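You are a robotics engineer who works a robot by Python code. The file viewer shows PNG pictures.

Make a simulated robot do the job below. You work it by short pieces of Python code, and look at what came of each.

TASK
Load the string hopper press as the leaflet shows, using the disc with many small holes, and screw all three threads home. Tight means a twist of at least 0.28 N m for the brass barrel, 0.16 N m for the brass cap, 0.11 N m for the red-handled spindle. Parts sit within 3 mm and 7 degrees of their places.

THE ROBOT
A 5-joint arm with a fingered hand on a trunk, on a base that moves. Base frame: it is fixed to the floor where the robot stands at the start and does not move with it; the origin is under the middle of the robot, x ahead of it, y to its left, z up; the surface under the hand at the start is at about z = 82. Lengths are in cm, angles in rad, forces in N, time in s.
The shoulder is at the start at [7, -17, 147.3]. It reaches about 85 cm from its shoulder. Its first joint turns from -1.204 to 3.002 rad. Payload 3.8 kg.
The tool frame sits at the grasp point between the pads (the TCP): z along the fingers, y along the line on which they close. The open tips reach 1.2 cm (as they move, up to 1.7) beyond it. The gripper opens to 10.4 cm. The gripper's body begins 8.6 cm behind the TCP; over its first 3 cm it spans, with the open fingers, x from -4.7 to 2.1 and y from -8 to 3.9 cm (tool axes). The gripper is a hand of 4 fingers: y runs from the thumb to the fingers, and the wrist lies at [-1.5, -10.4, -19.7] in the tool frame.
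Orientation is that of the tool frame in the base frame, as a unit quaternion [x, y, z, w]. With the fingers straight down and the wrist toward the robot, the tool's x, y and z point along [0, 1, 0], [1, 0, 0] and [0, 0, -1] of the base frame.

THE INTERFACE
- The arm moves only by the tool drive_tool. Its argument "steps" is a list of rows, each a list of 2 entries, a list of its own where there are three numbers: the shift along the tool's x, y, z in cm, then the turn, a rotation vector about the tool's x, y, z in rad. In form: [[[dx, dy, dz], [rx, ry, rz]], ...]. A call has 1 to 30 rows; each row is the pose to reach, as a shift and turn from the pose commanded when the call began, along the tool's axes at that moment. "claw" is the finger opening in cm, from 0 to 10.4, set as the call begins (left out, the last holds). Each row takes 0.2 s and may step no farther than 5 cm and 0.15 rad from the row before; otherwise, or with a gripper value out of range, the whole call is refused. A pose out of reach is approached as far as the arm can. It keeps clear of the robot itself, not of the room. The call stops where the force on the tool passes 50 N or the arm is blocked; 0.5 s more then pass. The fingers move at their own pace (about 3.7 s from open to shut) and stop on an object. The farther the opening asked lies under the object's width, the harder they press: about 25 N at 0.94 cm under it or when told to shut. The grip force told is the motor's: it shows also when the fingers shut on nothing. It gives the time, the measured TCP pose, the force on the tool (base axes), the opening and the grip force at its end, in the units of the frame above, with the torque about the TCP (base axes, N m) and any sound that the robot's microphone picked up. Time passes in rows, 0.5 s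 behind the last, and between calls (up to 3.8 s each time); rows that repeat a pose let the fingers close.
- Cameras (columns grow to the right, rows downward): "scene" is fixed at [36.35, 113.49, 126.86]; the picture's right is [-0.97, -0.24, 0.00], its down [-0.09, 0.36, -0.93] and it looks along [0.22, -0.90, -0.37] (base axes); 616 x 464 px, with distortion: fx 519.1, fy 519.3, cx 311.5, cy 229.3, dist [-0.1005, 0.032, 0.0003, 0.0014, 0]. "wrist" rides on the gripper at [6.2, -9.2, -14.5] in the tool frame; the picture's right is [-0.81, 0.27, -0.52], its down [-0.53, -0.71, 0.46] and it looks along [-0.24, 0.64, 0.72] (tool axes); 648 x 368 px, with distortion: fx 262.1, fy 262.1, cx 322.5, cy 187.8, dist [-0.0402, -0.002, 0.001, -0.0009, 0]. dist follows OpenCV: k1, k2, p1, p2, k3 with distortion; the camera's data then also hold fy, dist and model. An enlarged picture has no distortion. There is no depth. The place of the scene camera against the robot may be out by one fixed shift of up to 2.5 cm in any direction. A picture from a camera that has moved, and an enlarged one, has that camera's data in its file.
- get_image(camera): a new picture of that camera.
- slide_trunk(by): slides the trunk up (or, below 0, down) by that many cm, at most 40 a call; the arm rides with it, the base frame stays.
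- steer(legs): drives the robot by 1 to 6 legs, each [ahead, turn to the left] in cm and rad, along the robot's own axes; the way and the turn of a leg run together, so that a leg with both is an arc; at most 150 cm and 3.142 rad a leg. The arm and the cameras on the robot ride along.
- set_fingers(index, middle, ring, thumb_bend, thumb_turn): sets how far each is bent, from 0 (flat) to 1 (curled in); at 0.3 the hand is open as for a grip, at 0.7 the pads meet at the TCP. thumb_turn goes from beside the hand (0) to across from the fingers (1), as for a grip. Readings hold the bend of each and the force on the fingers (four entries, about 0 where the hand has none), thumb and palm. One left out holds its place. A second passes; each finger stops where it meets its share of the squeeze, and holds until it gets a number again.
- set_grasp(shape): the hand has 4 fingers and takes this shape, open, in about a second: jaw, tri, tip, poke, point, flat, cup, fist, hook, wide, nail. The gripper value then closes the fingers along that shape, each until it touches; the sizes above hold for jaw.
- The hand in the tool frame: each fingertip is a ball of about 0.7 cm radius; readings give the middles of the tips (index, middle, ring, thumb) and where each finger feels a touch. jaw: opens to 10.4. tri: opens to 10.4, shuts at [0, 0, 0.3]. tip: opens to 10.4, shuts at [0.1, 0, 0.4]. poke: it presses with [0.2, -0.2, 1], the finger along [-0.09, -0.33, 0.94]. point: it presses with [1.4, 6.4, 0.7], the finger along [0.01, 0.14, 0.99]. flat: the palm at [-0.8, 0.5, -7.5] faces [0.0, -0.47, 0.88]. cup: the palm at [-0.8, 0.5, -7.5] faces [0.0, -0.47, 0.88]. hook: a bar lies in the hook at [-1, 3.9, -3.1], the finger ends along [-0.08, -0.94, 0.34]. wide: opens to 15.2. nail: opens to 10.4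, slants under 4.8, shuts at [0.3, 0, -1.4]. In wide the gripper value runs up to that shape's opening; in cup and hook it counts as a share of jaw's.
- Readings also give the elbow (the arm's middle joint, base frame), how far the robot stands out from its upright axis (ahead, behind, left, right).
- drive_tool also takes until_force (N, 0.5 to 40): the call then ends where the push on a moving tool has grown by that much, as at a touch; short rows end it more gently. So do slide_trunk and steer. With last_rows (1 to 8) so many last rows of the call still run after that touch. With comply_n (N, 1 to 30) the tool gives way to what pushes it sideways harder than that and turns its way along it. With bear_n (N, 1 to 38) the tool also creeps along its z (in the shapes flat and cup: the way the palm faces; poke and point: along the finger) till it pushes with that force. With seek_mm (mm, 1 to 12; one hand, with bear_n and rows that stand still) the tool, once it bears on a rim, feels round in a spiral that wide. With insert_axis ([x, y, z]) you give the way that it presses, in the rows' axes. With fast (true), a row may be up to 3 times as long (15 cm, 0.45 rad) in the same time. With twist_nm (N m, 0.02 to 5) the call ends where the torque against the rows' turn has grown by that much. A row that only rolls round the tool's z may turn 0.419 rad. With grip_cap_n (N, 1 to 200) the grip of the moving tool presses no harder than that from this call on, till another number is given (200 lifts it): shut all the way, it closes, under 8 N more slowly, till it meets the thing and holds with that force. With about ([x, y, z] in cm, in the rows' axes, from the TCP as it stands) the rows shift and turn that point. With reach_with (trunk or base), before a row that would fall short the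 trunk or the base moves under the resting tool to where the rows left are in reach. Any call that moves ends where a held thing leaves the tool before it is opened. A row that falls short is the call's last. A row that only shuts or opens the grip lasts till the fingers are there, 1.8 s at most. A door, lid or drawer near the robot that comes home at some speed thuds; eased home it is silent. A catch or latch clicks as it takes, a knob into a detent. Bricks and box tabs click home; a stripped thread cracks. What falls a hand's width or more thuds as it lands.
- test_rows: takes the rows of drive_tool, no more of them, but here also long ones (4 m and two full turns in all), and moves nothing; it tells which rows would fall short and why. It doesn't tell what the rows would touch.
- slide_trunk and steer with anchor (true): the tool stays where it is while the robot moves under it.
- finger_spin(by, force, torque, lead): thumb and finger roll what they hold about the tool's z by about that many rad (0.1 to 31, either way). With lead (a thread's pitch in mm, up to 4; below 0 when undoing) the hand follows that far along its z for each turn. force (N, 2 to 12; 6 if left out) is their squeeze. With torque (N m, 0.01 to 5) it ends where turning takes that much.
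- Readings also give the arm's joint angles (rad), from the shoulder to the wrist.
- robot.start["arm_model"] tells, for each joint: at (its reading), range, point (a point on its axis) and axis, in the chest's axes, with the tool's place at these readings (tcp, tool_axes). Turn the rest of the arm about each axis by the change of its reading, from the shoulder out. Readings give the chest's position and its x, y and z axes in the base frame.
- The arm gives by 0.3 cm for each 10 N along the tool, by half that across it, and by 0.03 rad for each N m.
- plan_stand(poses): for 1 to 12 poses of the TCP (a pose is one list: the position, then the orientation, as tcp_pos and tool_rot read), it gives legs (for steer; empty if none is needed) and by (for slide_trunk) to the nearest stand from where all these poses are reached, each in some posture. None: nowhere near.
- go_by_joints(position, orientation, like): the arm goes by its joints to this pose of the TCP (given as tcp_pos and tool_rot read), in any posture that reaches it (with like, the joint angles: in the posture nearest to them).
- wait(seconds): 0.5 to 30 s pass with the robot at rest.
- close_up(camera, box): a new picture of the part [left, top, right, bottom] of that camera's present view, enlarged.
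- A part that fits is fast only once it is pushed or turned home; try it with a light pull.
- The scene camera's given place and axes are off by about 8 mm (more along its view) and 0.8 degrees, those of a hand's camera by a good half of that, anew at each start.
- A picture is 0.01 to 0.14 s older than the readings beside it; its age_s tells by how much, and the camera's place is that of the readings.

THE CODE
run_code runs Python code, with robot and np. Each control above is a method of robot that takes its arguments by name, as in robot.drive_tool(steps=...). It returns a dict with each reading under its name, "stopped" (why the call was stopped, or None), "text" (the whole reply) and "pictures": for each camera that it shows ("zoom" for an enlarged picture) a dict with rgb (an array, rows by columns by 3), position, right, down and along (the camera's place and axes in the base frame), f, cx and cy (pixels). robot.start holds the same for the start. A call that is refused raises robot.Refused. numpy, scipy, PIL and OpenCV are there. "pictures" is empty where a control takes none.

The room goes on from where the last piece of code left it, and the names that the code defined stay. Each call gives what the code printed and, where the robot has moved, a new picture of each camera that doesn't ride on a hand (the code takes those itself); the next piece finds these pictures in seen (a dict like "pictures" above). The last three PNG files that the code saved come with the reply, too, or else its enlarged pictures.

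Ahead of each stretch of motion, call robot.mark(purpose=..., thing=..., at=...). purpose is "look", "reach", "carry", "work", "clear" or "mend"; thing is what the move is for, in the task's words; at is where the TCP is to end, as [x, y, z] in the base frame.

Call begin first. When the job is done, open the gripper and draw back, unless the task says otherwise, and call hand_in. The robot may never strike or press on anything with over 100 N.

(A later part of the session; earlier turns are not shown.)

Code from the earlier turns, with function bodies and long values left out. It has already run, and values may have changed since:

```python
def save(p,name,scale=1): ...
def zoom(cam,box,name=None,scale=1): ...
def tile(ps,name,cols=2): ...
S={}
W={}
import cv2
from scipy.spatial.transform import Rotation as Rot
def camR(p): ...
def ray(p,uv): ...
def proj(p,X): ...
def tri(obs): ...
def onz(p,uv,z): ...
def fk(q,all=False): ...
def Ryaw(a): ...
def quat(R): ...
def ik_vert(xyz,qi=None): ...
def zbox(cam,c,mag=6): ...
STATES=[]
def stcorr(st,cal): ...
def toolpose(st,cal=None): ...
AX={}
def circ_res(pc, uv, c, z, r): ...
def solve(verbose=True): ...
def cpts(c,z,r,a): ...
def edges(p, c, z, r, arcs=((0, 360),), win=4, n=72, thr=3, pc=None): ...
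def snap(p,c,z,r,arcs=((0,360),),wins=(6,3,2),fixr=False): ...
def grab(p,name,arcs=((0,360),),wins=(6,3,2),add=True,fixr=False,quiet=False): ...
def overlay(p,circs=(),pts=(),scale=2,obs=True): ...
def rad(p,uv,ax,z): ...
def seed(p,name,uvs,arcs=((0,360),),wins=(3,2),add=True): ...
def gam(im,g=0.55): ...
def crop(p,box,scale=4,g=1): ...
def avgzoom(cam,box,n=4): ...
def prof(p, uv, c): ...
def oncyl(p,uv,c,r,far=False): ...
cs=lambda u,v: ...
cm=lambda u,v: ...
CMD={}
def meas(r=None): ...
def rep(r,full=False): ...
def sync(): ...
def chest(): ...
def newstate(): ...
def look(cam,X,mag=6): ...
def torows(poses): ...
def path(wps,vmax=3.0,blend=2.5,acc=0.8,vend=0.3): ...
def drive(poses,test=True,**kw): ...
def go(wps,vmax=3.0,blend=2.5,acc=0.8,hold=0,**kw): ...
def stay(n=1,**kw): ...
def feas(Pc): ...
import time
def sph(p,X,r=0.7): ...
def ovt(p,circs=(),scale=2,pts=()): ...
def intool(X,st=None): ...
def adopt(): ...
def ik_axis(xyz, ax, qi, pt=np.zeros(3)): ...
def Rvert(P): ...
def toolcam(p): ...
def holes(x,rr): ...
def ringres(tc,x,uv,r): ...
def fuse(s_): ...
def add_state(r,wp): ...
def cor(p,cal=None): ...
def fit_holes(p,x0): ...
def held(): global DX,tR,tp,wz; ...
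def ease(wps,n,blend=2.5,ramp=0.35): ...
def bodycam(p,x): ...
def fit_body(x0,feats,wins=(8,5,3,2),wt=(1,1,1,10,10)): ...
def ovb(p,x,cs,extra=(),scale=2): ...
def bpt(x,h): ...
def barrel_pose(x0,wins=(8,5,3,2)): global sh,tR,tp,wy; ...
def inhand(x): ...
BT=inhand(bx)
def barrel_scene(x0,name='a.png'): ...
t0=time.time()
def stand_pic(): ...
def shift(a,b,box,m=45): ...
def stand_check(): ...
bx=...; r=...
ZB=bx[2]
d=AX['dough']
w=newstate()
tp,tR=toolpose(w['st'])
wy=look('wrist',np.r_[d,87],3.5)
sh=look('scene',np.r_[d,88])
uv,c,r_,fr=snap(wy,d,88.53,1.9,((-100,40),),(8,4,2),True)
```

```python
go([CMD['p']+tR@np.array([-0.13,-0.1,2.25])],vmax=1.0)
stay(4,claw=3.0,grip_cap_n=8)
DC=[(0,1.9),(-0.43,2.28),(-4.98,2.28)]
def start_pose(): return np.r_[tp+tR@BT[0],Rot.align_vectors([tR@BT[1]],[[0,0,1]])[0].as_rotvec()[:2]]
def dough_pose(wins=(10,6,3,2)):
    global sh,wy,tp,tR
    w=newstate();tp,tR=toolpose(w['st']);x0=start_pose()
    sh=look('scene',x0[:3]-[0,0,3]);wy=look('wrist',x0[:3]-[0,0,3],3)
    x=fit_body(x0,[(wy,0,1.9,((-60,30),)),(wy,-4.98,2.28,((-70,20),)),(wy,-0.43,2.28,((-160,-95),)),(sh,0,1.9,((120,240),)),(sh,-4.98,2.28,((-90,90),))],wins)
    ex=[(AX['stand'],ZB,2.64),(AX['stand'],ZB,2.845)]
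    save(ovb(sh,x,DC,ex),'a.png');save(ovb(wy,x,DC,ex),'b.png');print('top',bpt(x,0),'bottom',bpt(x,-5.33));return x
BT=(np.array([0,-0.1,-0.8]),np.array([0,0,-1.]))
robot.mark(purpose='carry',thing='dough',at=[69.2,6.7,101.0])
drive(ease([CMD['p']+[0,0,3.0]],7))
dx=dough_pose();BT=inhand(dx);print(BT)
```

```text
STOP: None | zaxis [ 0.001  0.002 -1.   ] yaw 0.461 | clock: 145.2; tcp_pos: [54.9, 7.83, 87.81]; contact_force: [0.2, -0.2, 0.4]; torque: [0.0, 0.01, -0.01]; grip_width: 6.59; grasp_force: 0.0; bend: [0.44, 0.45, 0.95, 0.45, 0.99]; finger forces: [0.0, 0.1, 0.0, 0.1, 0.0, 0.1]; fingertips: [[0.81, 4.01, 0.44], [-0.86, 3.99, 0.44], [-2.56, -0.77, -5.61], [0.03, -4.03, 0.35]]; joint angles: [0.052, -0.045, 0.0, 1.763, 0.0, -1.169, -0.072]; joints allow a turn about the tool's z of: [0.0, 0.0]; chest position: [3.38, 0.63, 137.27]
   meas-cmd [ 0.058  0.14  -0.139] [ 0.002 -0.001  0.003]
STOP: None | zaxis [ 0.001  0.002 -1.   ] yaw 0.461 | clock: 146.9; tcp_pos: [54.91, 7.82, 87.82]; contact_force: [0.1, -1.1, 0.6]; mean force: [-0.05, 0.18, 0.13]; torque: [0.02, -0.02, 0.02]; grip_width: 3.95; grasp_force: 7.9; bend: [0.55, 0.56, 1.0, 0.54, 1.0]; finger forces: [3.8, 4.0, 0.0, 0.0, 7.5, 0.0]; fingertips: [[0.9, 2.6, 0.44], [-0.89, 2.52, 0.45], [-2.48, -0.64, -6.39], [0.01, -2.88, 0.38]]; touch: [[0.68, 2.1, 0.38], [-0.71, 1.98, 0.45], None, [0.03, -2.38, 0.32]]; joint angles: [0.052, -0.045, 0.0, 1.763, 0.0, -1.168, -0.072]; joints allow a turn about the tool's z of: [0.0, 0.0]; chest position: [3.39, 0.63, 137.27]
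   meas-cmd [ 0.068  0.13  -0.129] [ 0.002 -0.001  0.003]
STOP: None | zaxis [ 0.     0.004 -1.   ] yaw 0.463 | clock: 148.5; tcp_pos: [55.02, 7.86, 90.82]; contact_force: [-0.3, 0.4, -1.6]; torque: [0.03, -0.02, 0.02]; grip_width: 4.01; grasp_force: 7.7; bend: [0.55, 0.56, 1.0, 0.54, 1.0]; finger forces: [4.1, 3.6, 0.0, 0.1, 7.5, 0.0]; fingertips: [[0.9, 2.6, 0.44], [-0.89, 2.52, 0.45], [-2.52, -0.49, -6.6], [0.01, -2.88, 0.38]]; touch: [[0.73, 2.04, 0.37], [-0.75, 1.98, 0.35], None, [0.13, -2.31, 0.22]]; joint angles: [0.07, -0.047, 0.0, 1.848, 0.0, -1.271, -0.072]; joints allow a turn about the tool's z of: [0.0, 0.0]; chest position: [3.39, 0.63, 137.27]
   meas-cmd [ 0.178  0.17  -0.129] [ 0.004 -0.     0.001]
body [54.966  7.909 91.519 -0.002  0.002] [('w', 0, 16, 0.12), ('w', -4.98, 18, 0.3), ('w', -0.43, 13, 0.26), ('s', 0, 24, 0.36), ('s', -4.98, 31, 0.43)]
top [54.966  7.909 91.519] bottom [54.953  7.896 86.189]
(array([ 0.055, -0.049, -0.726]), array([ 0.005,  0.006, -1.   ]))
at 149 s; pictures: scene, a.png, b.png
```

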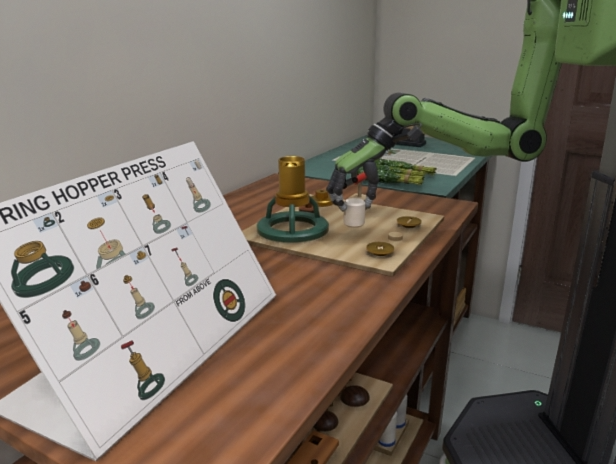

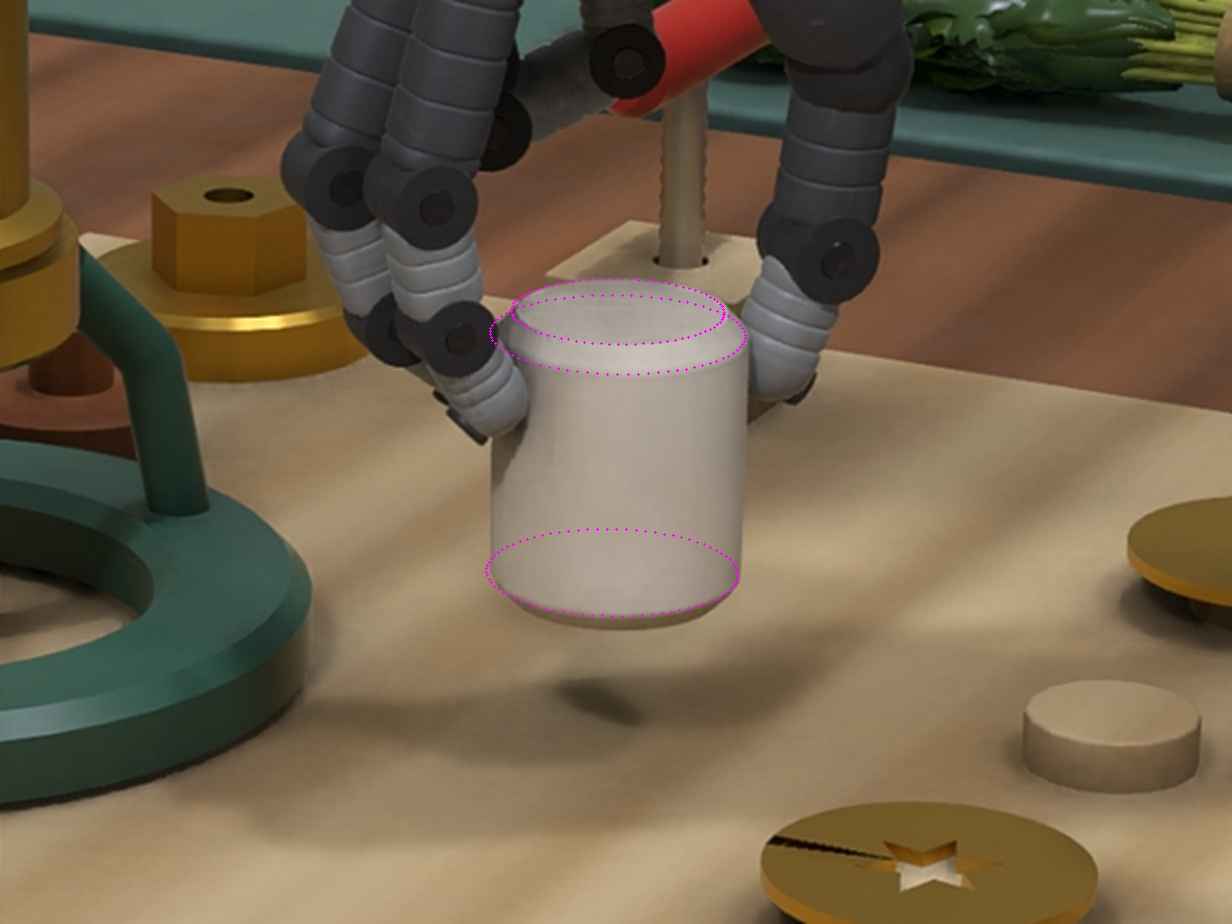

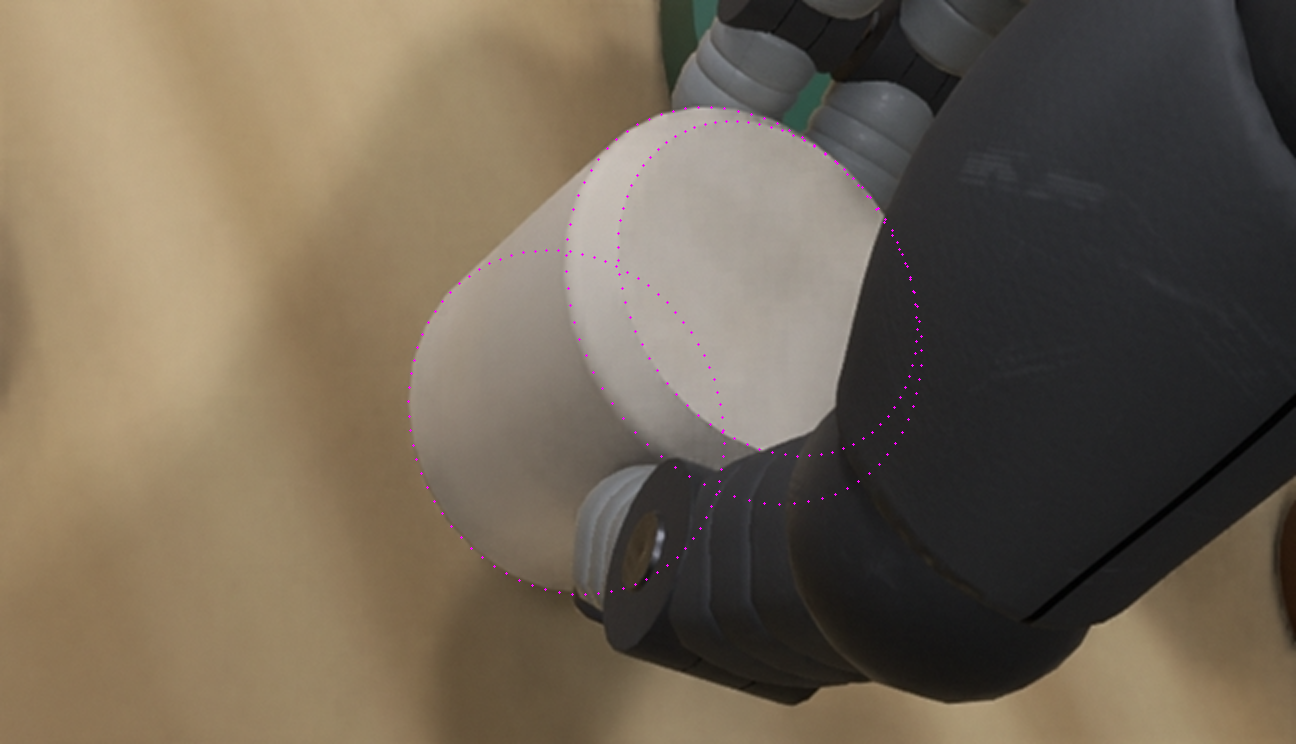

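```python
s=AX['stand'];tgt=np.array([s[0]-0.05,s[1]-0.17,ZB+4.62+0.8])
drive(ease([[57.5,7.4,106.2],[tgt[0]-0.5,tgt[1],106.4],tgt],20,blend=5))
dx=dough_pose();BT=inhand(dx);print(BT,s)
uv,c,r_,fr=snap(wy,s,ZB,2.64,((-80,20),),(5,3,2),True);print('mouth seen at',c,fr)
```

```text
STOP: None | zaxis [ 0.007  0.002 -1.   ] yaw 0.254 | clock: 152.9; tcp_pos: [69.22, 6.45, 104.95]; contact_force: [-0.1, 0.1, -1.4]; torque: [0.01, -0.02, 0.03]; grip_width: 4.01; grasp_force: 8.0; bend: [0.55, 0.56, 1.0, 0.54, 1.0]; finger forces: [4.2, 3.4, 0.0, 0.0, 7.5, 0.0]; fingertips: [[0.9, 2.6, 0.44], [-0.89, 2.52, 0.45], [-2.52, -0.49, -6.6], [0.07, -2.94, 0.29]]; touch: [[0.7, 2.12, 0.38], [-0.65, 2.05, 0.37], None, [0.23, -2.29, 0.3]]; joint angles: [0.565, 0.087, 0.0, 1.634, 0.0, -1.553, 0.122]; joints allow a turn about the tool's z of: [0.0, 0.0]; chest position: [3.41, 0.63, 137.27]
   meas-cmd [ 0.068 -0.044 -0.085] [ 0.002 -0.007  0.005]
body [ 69.17    6.599 105.642  -0.004  -0.004] [('w', 0, 15, 0.21), ('w', -4.98, 18, 0.22), ('w', -0.43, 13, 0.63), ('s', 0, 24, 0.17), ('s', -4.98, 36, 0.74)]
top [ 69.17    6.599 105.642] bottom [ 69.189   6.579 100.312]
(array([ 0.082, -0.014, -0.671]), array([ 0.005,  0.004, -1.   ])) [69.202  6.664]
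mouth seen at [69.211  6.621] 1.0
at 153 s; pictures: scene, a.png, b.png
```

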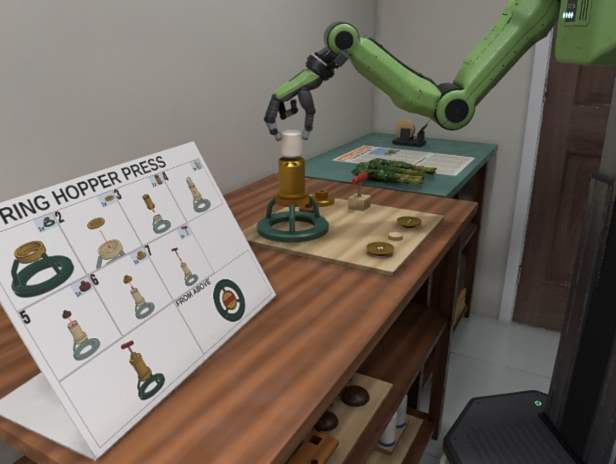

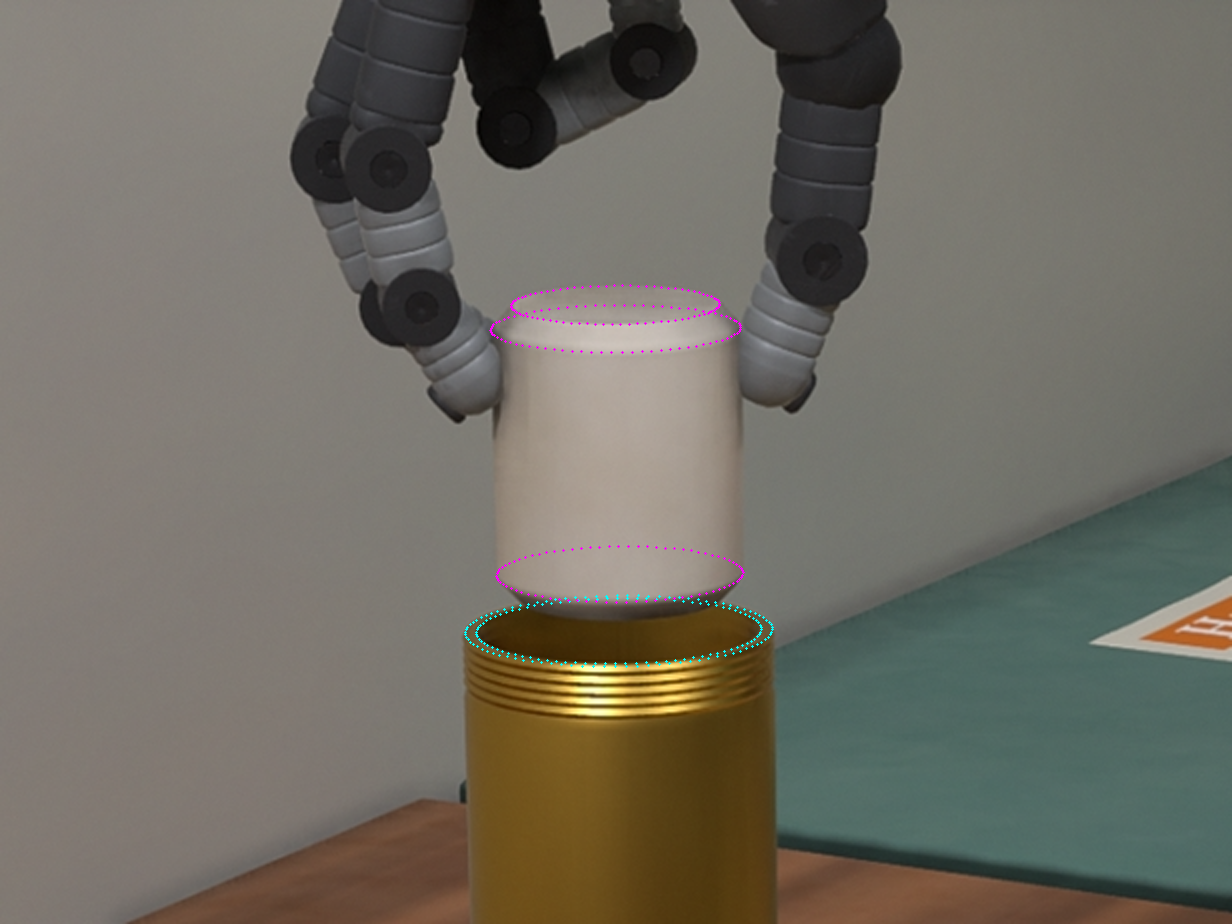

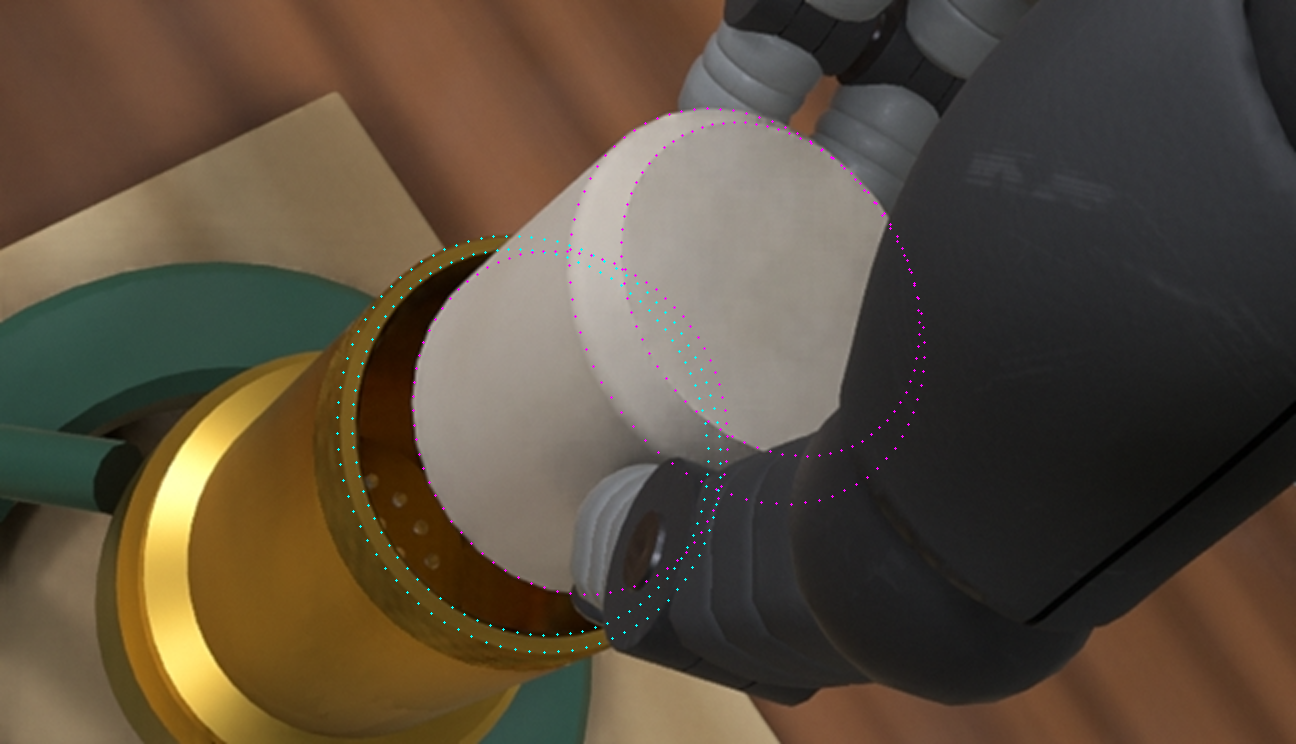

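```python
r=drive(ease([CMD['p']+[0.02,0.04,-3.97]],10),until_force=4)
assert r['tcp_pos'][2]<101.4
stay(1,claw=5.4)
w=newstate();tp,tR=toolpose(w['st']);wy=look('wrist',np.r_[s,98],3)
save(ovt(wy,[(s,ZB,2.64),(s,96.05,1.9)]),'c.png')
pp,e=tri([(cor(W['piston']),(348,149.5)),(cor(S['stand']),cs(667,285))]);print(pp,e)
```

```text
STOP: None | zaxis [ 0.006  0.005 -1.   ] yaw 0.257 | clock: 155.4; tcp_pos: [69.33, 6.68, 100.96]; contact_force: [0.8, 0.2, -0.7]; torque: [0.0, 0.01, 0.0]; grip_width: 4.0; grasp_force: 7.7; bend: [0.55, 0.56, 1.0, 0.54, 1.0]; finger forces: [4.0, 3.9, 0.1, 0.1, 7.7, 0.1]; fingertips: [[0.9, 2.6, 0.44], [-0.89, 2.52, 0.45], [-2.52, -0.49, -6.6], [0.07, -2.94, 0.29]]; touch: [[0.72, 2.12, 0.4], [-0.63, 2.0, 0.43], None, [0.09, -2.32, 0.28]]; joint angles: [0.513, 0.086, 0.0, 1.574, 0.0, -1.44, 0.126]; joints allow a turn about the tool's z of: [0.0, 0.0]; chest position: [3.41, 0.63, 137.27]
   meas-cmd [ 0.158  0.146 -0.105] [ 0.005 -0.006  0.001]
STOP: None | zaxis [ 0.005  0.004 -1.   ] yaw 0.257 | clock: 156.6; tcp_pos: [69.34, 6.65, 100.96]; contact_force: [0.3, 0.1, -0.3]; mean force: [-0.04, -0.14, -0.41]; torque: [0.0, 0.01, -0.03]; grip_width: 5.29; grasp_force: 0.0; bend: [0.5, 0.49, 0.97, 0.5, 1.0]; finger forces: [0.0, 0.1, 0.0, 0.1, 0.0, 0.1]; fingertips: [[0.92, 3.42, 0.42], [-0.91, 3.34, 0.38], [-2.52, -0.73, -5.88], [0.18, -3.48, 0.33]]; joint angles: [0.513, 0.086, 0.0, 1.573, 0.0, -1.438, 0.126]; joints allow a turn about the tool's z of: [0.0, 0.0]; chest position: [3.39, 0.63, 137.27]
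   meas-cmd [ 0.168  0.116 -0.105] [ 0.004 -0.005  0.001]
[68.668 -5.492 86.08 ] [0.01, 0.01]
at 157 s; pictures: scene, c.png
```

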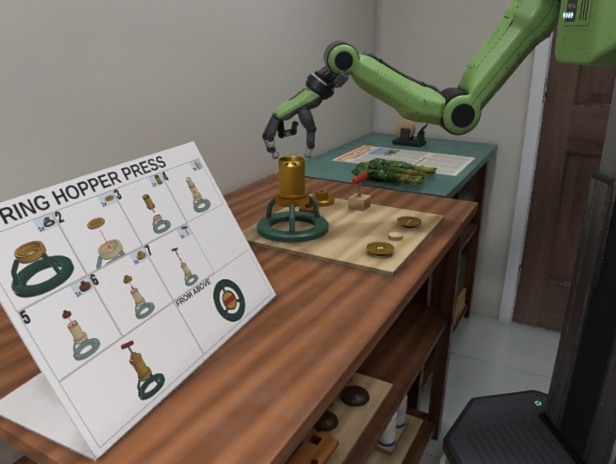

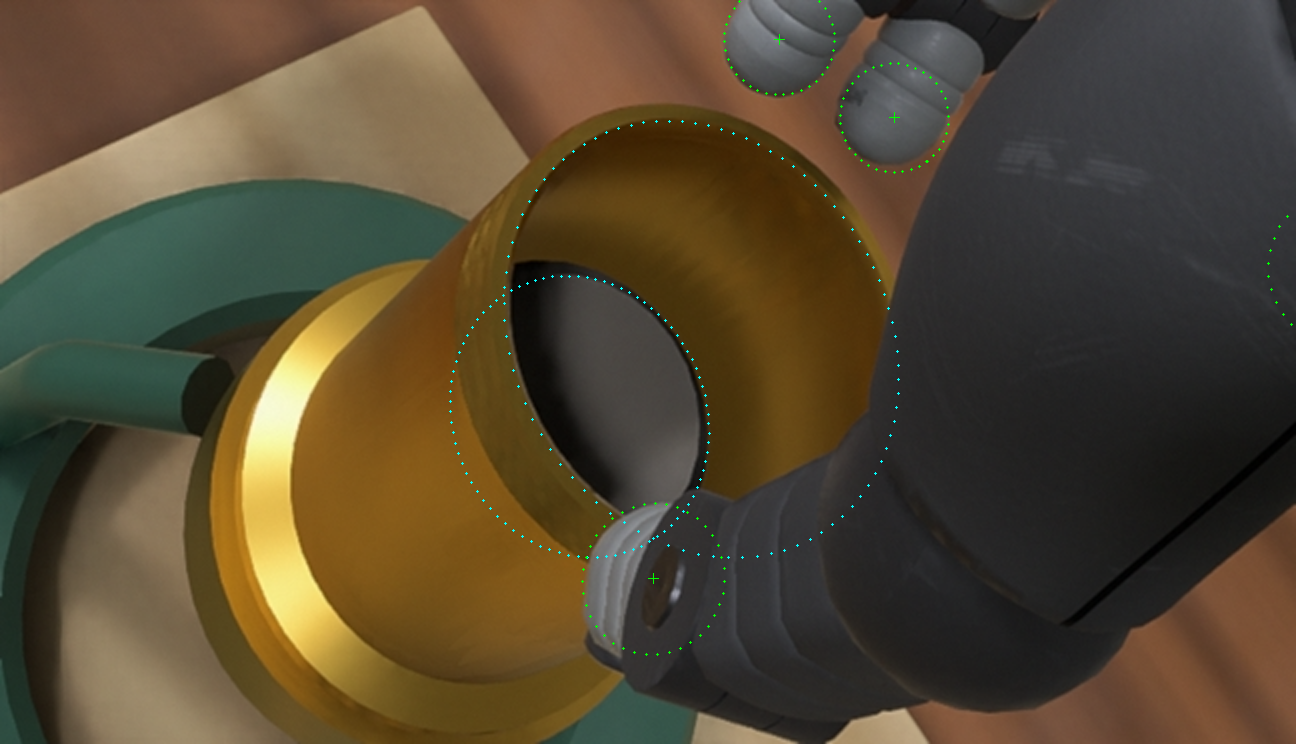

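```python
robot.mark(purpose='reach',thing='piston',at=[round(pp[0],1),round(pp[1],1),85.9])
go([[69.1,5.5,102.6],[68.6,-4.8,102.0],[pp[0]-0.08,pp[1]-0.12,87.9]],claw=3.8,blend=4,vmax=3,acc=0.6)
w=newstate();tp,tR=toolpose(w['st']);wy=look('wrist',pp-[0,0,1],4);sh=look('scene',pp)
PC=[(0,0.9),(-1.6,2.4),(-2.88,2.4)]
save(ovt(sh,[(pp[:2],pp[2]+h,r_) for h,r_ in PC]),'a.png');save(ovt(wy,[(pp[:2],pp[2]+h,r_) for h,r_ in PC]),'b.png')
```

```text
STOP: None | zaxis [-0.003  0.003 -1.   ] yaw -0.04 | clock: 159.6; tcp_pos: [68.64, -5.53, 87.62]; contact_force: [-0.1, 1.0, 0.0]; torque: [-0.02, -0.04, -0.02]; grip_width: 3.95; grasp_force: 0.0; bend: [0.56, 0.55, 0.95, 0.55, 1.0]; finger forces: [0.0, 0.0, 0.1, 0.0, 0.1, 0.0]; fingertips: [[0.91, 2.62, 0.37], [-0.88, 2.7, 0.36], [-2.47, -0.69, -5.54], [0.06, -2.74, 0.32]]; joint angles: [0.297, 0.267, 0.0, 1.393, 0.0, -1.103, 0.442]; joints allow a turn about the tool's z of: [0.0, 0.0]; chest position: [3.39, 0.62, 137.27]
   meas-cmd [ 0.052  0.082 -0.28 ] [0.003 0.003 0.   ]
at 160 s; pictures: scene, a.png, b.png
```

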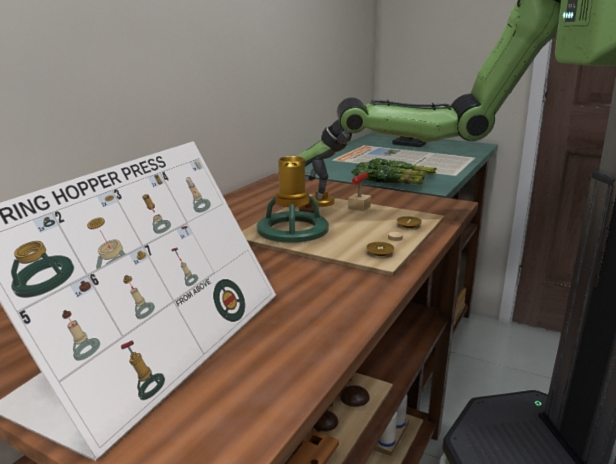

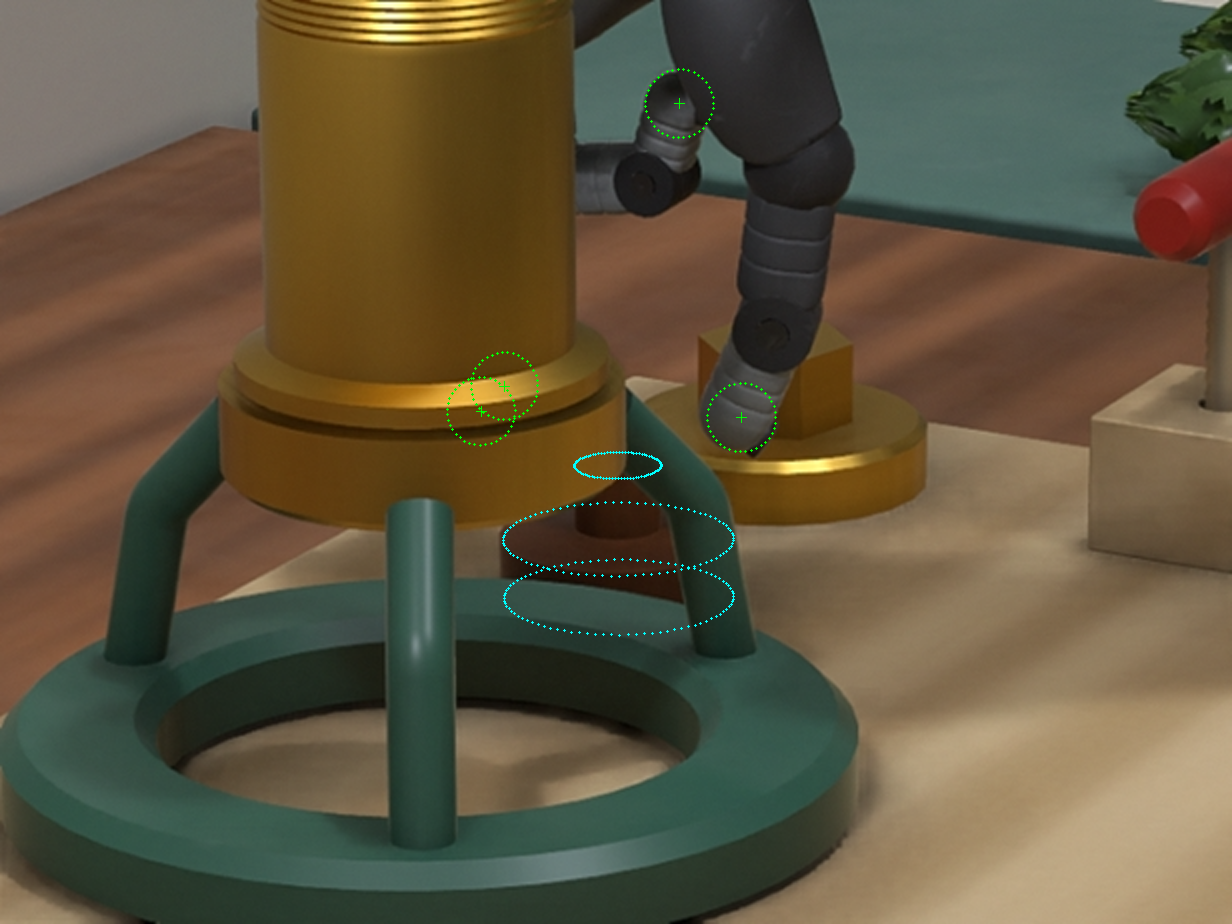

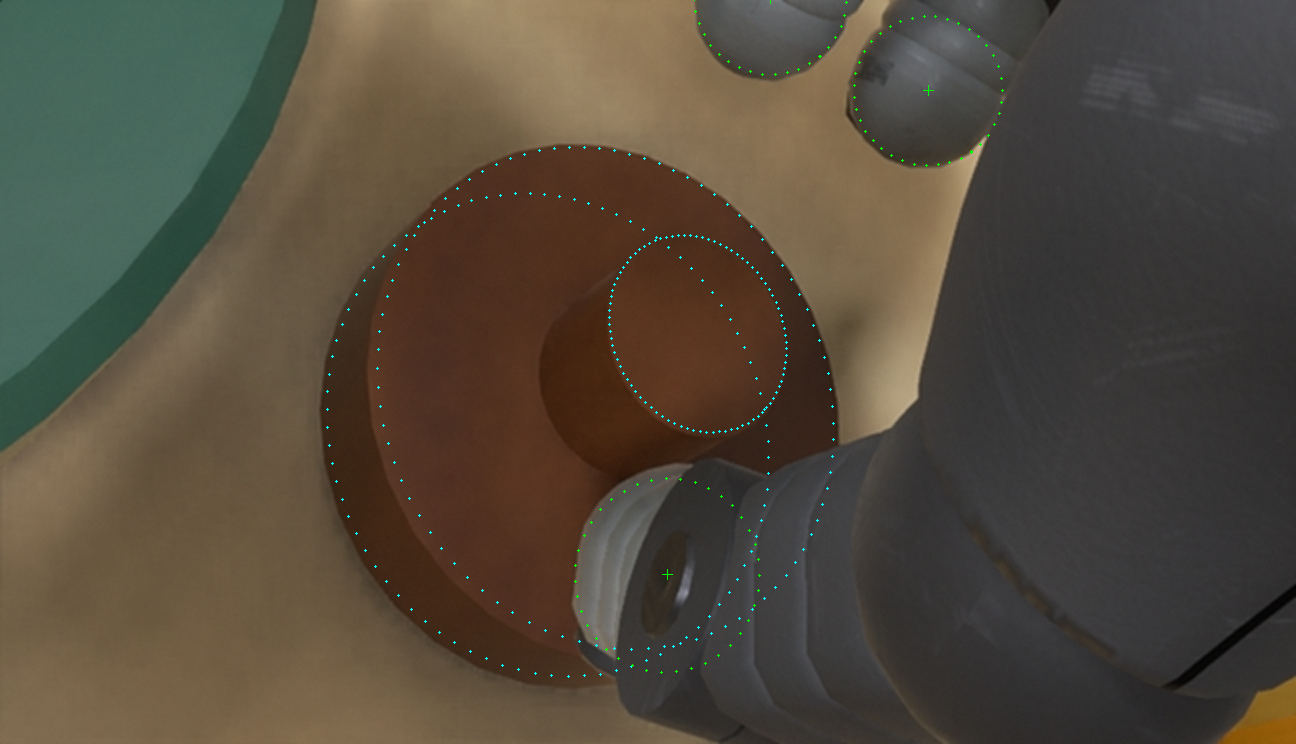

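```python
for h,r0,arcs in [(0,0.9,((-90,60),)),(-1.7,2.47,((-190,40),)),(-2.88,2.47,((-70,40),))]:
    uv,c,r_,fr=snap(wy,pp[:2],pp[2]+h,r0,arcs,(5,3,2));print(h,c,r_,fr,intool(np.r_[c,pp[2]+h]))
uv,c,r_,fr=snap(wy,pp[:2],pp[2]-1.7,2.47,((-190,40),),(5,3,2));RP=r_
k=intool(np.r_[c,pp[2]])
PC=[(0,0.9),(-1.7,RP),(-2.88,RP)]
go([CMD['p']+tR@(k-np.array([0,0.1,-0.27]))],vmax=0.8)
stay(5,claw=0.3,grip_cap_n=7)
def piston_pose(wins=(12,8,5,3,2),scene=True):
    global sh,wy,tp,tR
    w=newstate();tp,tR=toolpose(w['st']);x0=start_pose()
    sh=look('scene',x0[:3]-[0,0,2]);wy=look('wrist',x0[:3]-[0,0,2],3.3)
    F=[(wy,0,0.9,((-90,30),)),(wy,-1.7,RP,((-130,20),)),(wy,-2.88,RP,((-70,20),))]
    if scene: F+=[(sh,-1.7,RP,((-90,90),)),(sh,-2.88,RP,((-90,90),))]
    x=fit_body(x0,F,wins)
    ex=[(AX['stand'],ZB,2.64),(AX['stand'],ZB,2.845)]
    save(ovb(sh,x,PC,ex),'a.png');save(ovb(wy,x,PC,ex),'b.png');print('top',bpt(x,0),'bottom',bpt(x,-2.88));return x
BT=(np.array([0,0.1,-0.3]),np.array([0,0,-1.]))
robot.mark(purpose='carry',thing='piston',at=[69.2,6.7,100.2])
drive(ease([CMD['p']+[0,0,2.5]],7))
px=piston_pose(scene=False);BT=inhand(px);print(BT)
```

```text
0 [68.618 -5.492] 0.899479173416461 1.0 [-0.001 -0.094  1.597]
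-1.7 [68.669 -5.528] 2.487561382581128 1.0 [-0.04  -0.036  3.297]
-2.88 [68.656 -5.521] 2.483582493512702 1.0 [-0.037 -0.046  4.477]
STOP: None | zaxis [-0.004  0.004 -1.   ] yaw -0.027 | clock: 160.5; tcp_pos: [68.66, -5.53, 86.01]; contact_force: [-0.2, -0.8, -0.6]; torque: [0.0, 0.01, 0.02]; grip_width: 3.95; grasp_force: 0.1; bend: [0.56, 0.55, 0.95, 0.55, 1.0]; finger forces: [0.0, 0.0, 0.0, 0.1, 0.0, 0.0]; fingertips: [[0.91, 2.62, 0.37], [-0.88, 2.7, 0.36], [-2.47, -0.69, -5.54], [0.06, -2.74, 0.32]]; joint angles: [0.29, 0.26, 0.0, 1.342, 0.0, -1.042, 0.429]; joints allow a turn about the tool's z of: [0.0, 0.0]; chest position: [3.39, 0.62, 137.27]
   meas-cmd [ 0.221  0.106 -0.024] [ 0.004  0.004 -0.001]
STOP: None | zaxis [-0.001  0.004 -1.   ] yaw -0.027 | clock: 163.2; tcp_pos: [68.65, -5.55, 86.01]; contact_force: [-0.1, -0.4, 0.4]; mean force: [-0.07, -0.08, -0.13]; torque: [0.0, -0.01, 0.01]; grip_width: 1.26; grasp_force: 6.5; bend: [0.67, 0.67, 1.0, 0.64, 1.0]; finger forces: [2.3, 2.5, 0.0, 0.1, 5.0, 0.1]; fingertips: [[0.86, 1.05, 0.43], [-0.97, 1.16, 0.41], [-2.56, -0.56, -6.35], [-0.05, -1.35, 0.3]]; touch: [[0.56, 0.65, 0.39], [-0.58, 0.68, 0.4], None, [0.11, -0.86, 0.27]]; joint angles: [0.29, 0.26, 0.0, 1.342, 0.0, -1.042, 0.431]; joints allow a turn about the tool's z of: [0.0, 0.0]; chest position: [3.38, 0.62, 137.27]
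   meas-cmd [ 0.211  0.086 -0.024] [ 0.004  0.001 -0.001]
STOP: None | zaxis [ 0.  0. -1.] yaw -0.04 | clock: 164.9; tcp_pos: [68.6, -5.47, 88.61]; contact_force: [-0.1, 0.5, -0.2]; torque: [0.0, -0.02, 0.01]; grip_width: 0.98; grasp_force: 6.6; bend: [0.67, 0.66, 1.0, 0.65, 1.0]; finger forces: [2.9, 3.2, 0.1, 0.0, 5.7, 0.0]; fingertips: [[0.86, 1.05, 0.43], [-0.97, 1.16, 0.41], [-2.53, -0.37, -6.52], [-0.05, -1.35, 0.3]]; touch: [[0.55, 0.69, 0.38], [-0.58, 0.69, 0.36], None, [0.07, -0.79, 0.39]]; joint angles: [0.291, 0.272, 0.0, 1.426, 0.0, -1.129, 0.44]; joints allow a turn about the tool's z of: [0.0, 0.0]; chest position: [3.39, 0.61, 137.27]
   meas-cmd [0.161 0.166 0.076] [0.    0.    0.005]
body [68.828 -5.714 88.41   0.001  0.017] [('w', 0, 12, 0.21), ('w', -1.7, 23, 0.37), ('w', -2.88, 18, 0.26)]
top [68.828 -5.714 88.41 ] bottom [68.779 -5.71  85.53 ]
(array([-0.127,  0.255,  0.164]), array([-0.001,  0.018, -1.   ]))
at 165 s; pictures: scene, a.png, b.png
```

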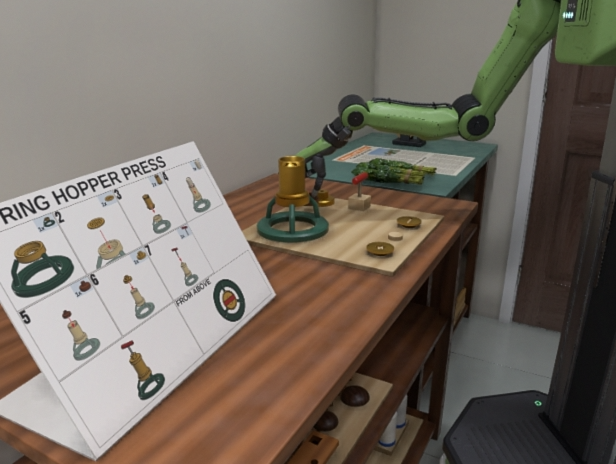

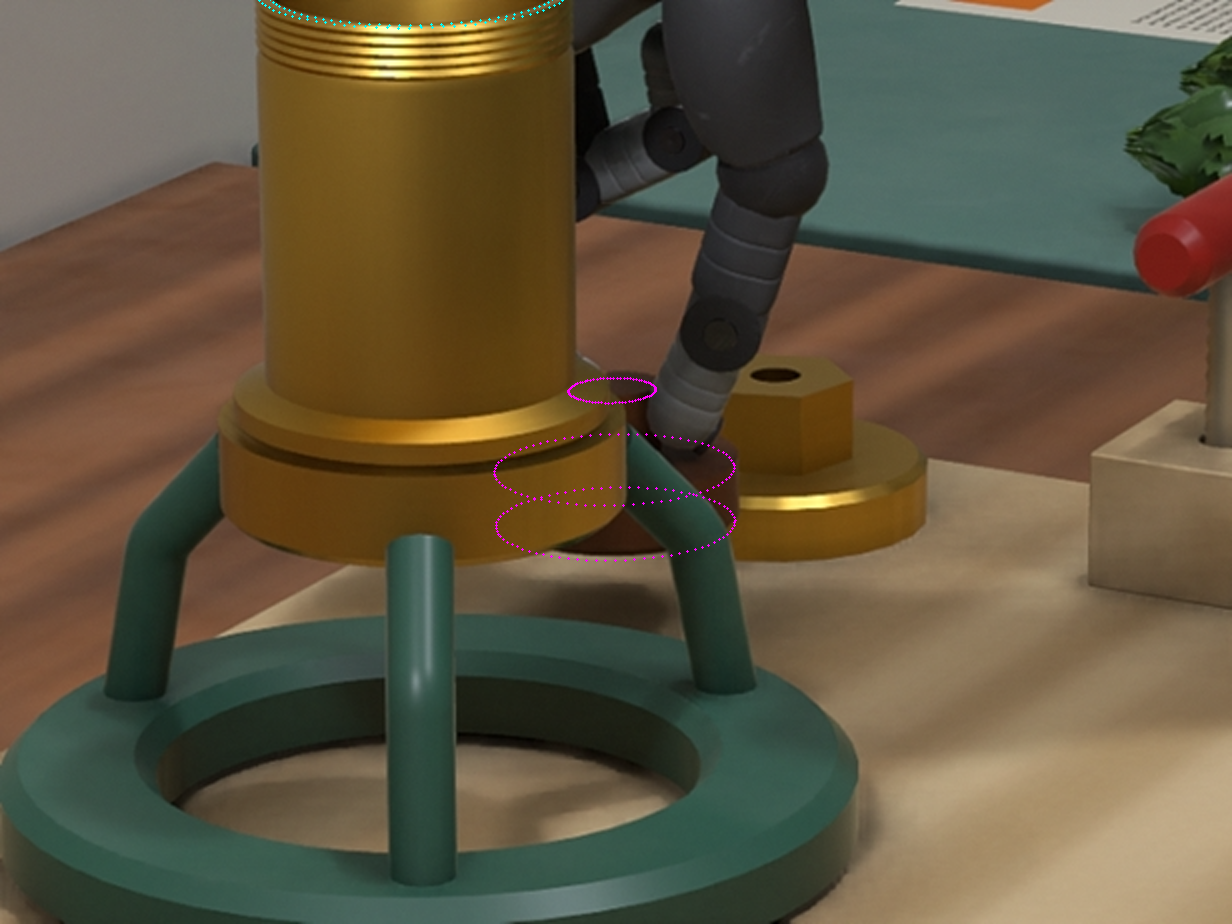

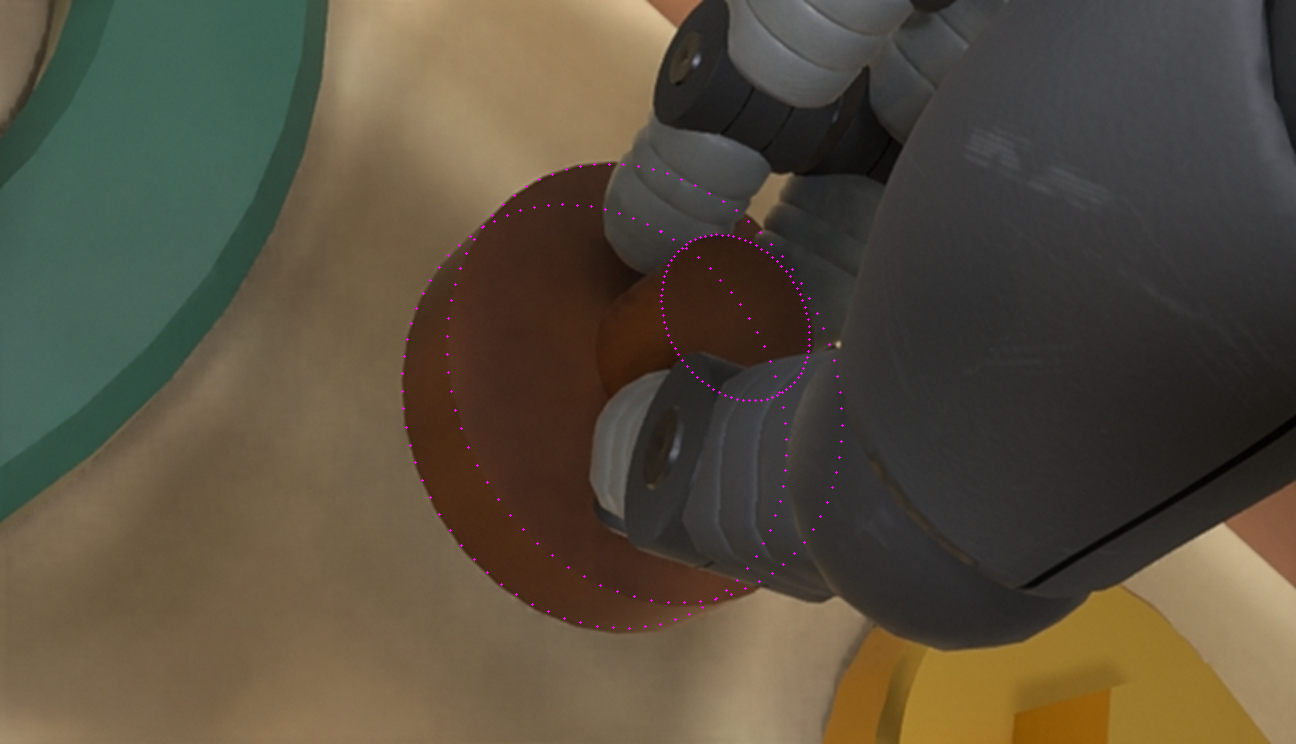

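```python
BT=(np.array([0.0,0.08,-0.1]),np.array([0,0.018,-1.]))
s=AX['stand'];tgt=np.array([s[0]-0.15,s[1]-0.1,ZB+2.8+0.75])
drive(ease([[68.5,-4.3,103.9],[tgt[0],tgt[1]-0.5,104.2],tgt],24,blend=4.5))
px=piston_pose();BT=inhand(px);print(BT,s)
uv,c,r_,fr=snap(wy,s,ZB,2.64,((-80,20),),(5,3,2),True);print('mouth seen at',c,fr)
```

```text
STOP: None | zaxis [ 0.001  0.002 -1.   ] yaw 0.257 | clock: 170.1; tcp_pos: [69.22, 6.55, 103.12]; contact_force: [-0.5, 0.5, -0.9]; torque: [-0.03, -0.01, 0.02]; grip_width: 1.22; grasp_force: 7.3; bend: [0.67, 0.67, 1.0, 0.64, 1.0]; finger forces: [2.8, 3.5, 0.0, 0.0, 5.7, 0.1]; fingertips: [[0.86, 1.05, 0.43], [-0.79, 1.12, 0.26], [-2.53, -0.37, -6.52], [0.05, -1.37, 0.26]]; touch: [[0.68, 0.65, 0.4], [-0.6, 0.74, 0.34], None, [0.13, -0.94, 0.29]]; joint angles: [0.541, 0.086, 0.0, 1.607, 0.0, -1.506, 0.124]; joints allow a turn about the tool's z of: [0.0, 0.0]; chest position: [3.39, 0.64, 137.27]
   meas-cmd [ 0.168 -0.014 -0.045] [ 0.002 -0.001  0.002]
body [ 69.163   6.649 103.367  -0.059  -0.011] [('w', 0, 18, 0.22), ('w', -1.7, 16, 0.59), ('w', -2.88, 18, 0.38), ('s', -1.7, 24, 0.44), ('s', -2.88, 30, 0.34)]
top [ 69.163   6.649 103.367] bottom [ 69.193   6.478 100.493]
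(array([ 0.036, -0.022, -0.258]), array([ 0.062,  0.006, -0.998])) [69.202  6.664]
mouth seen at [69.341  6.64 ] 0.9
at 170 s; pictures: scene, a.png, b.png
```

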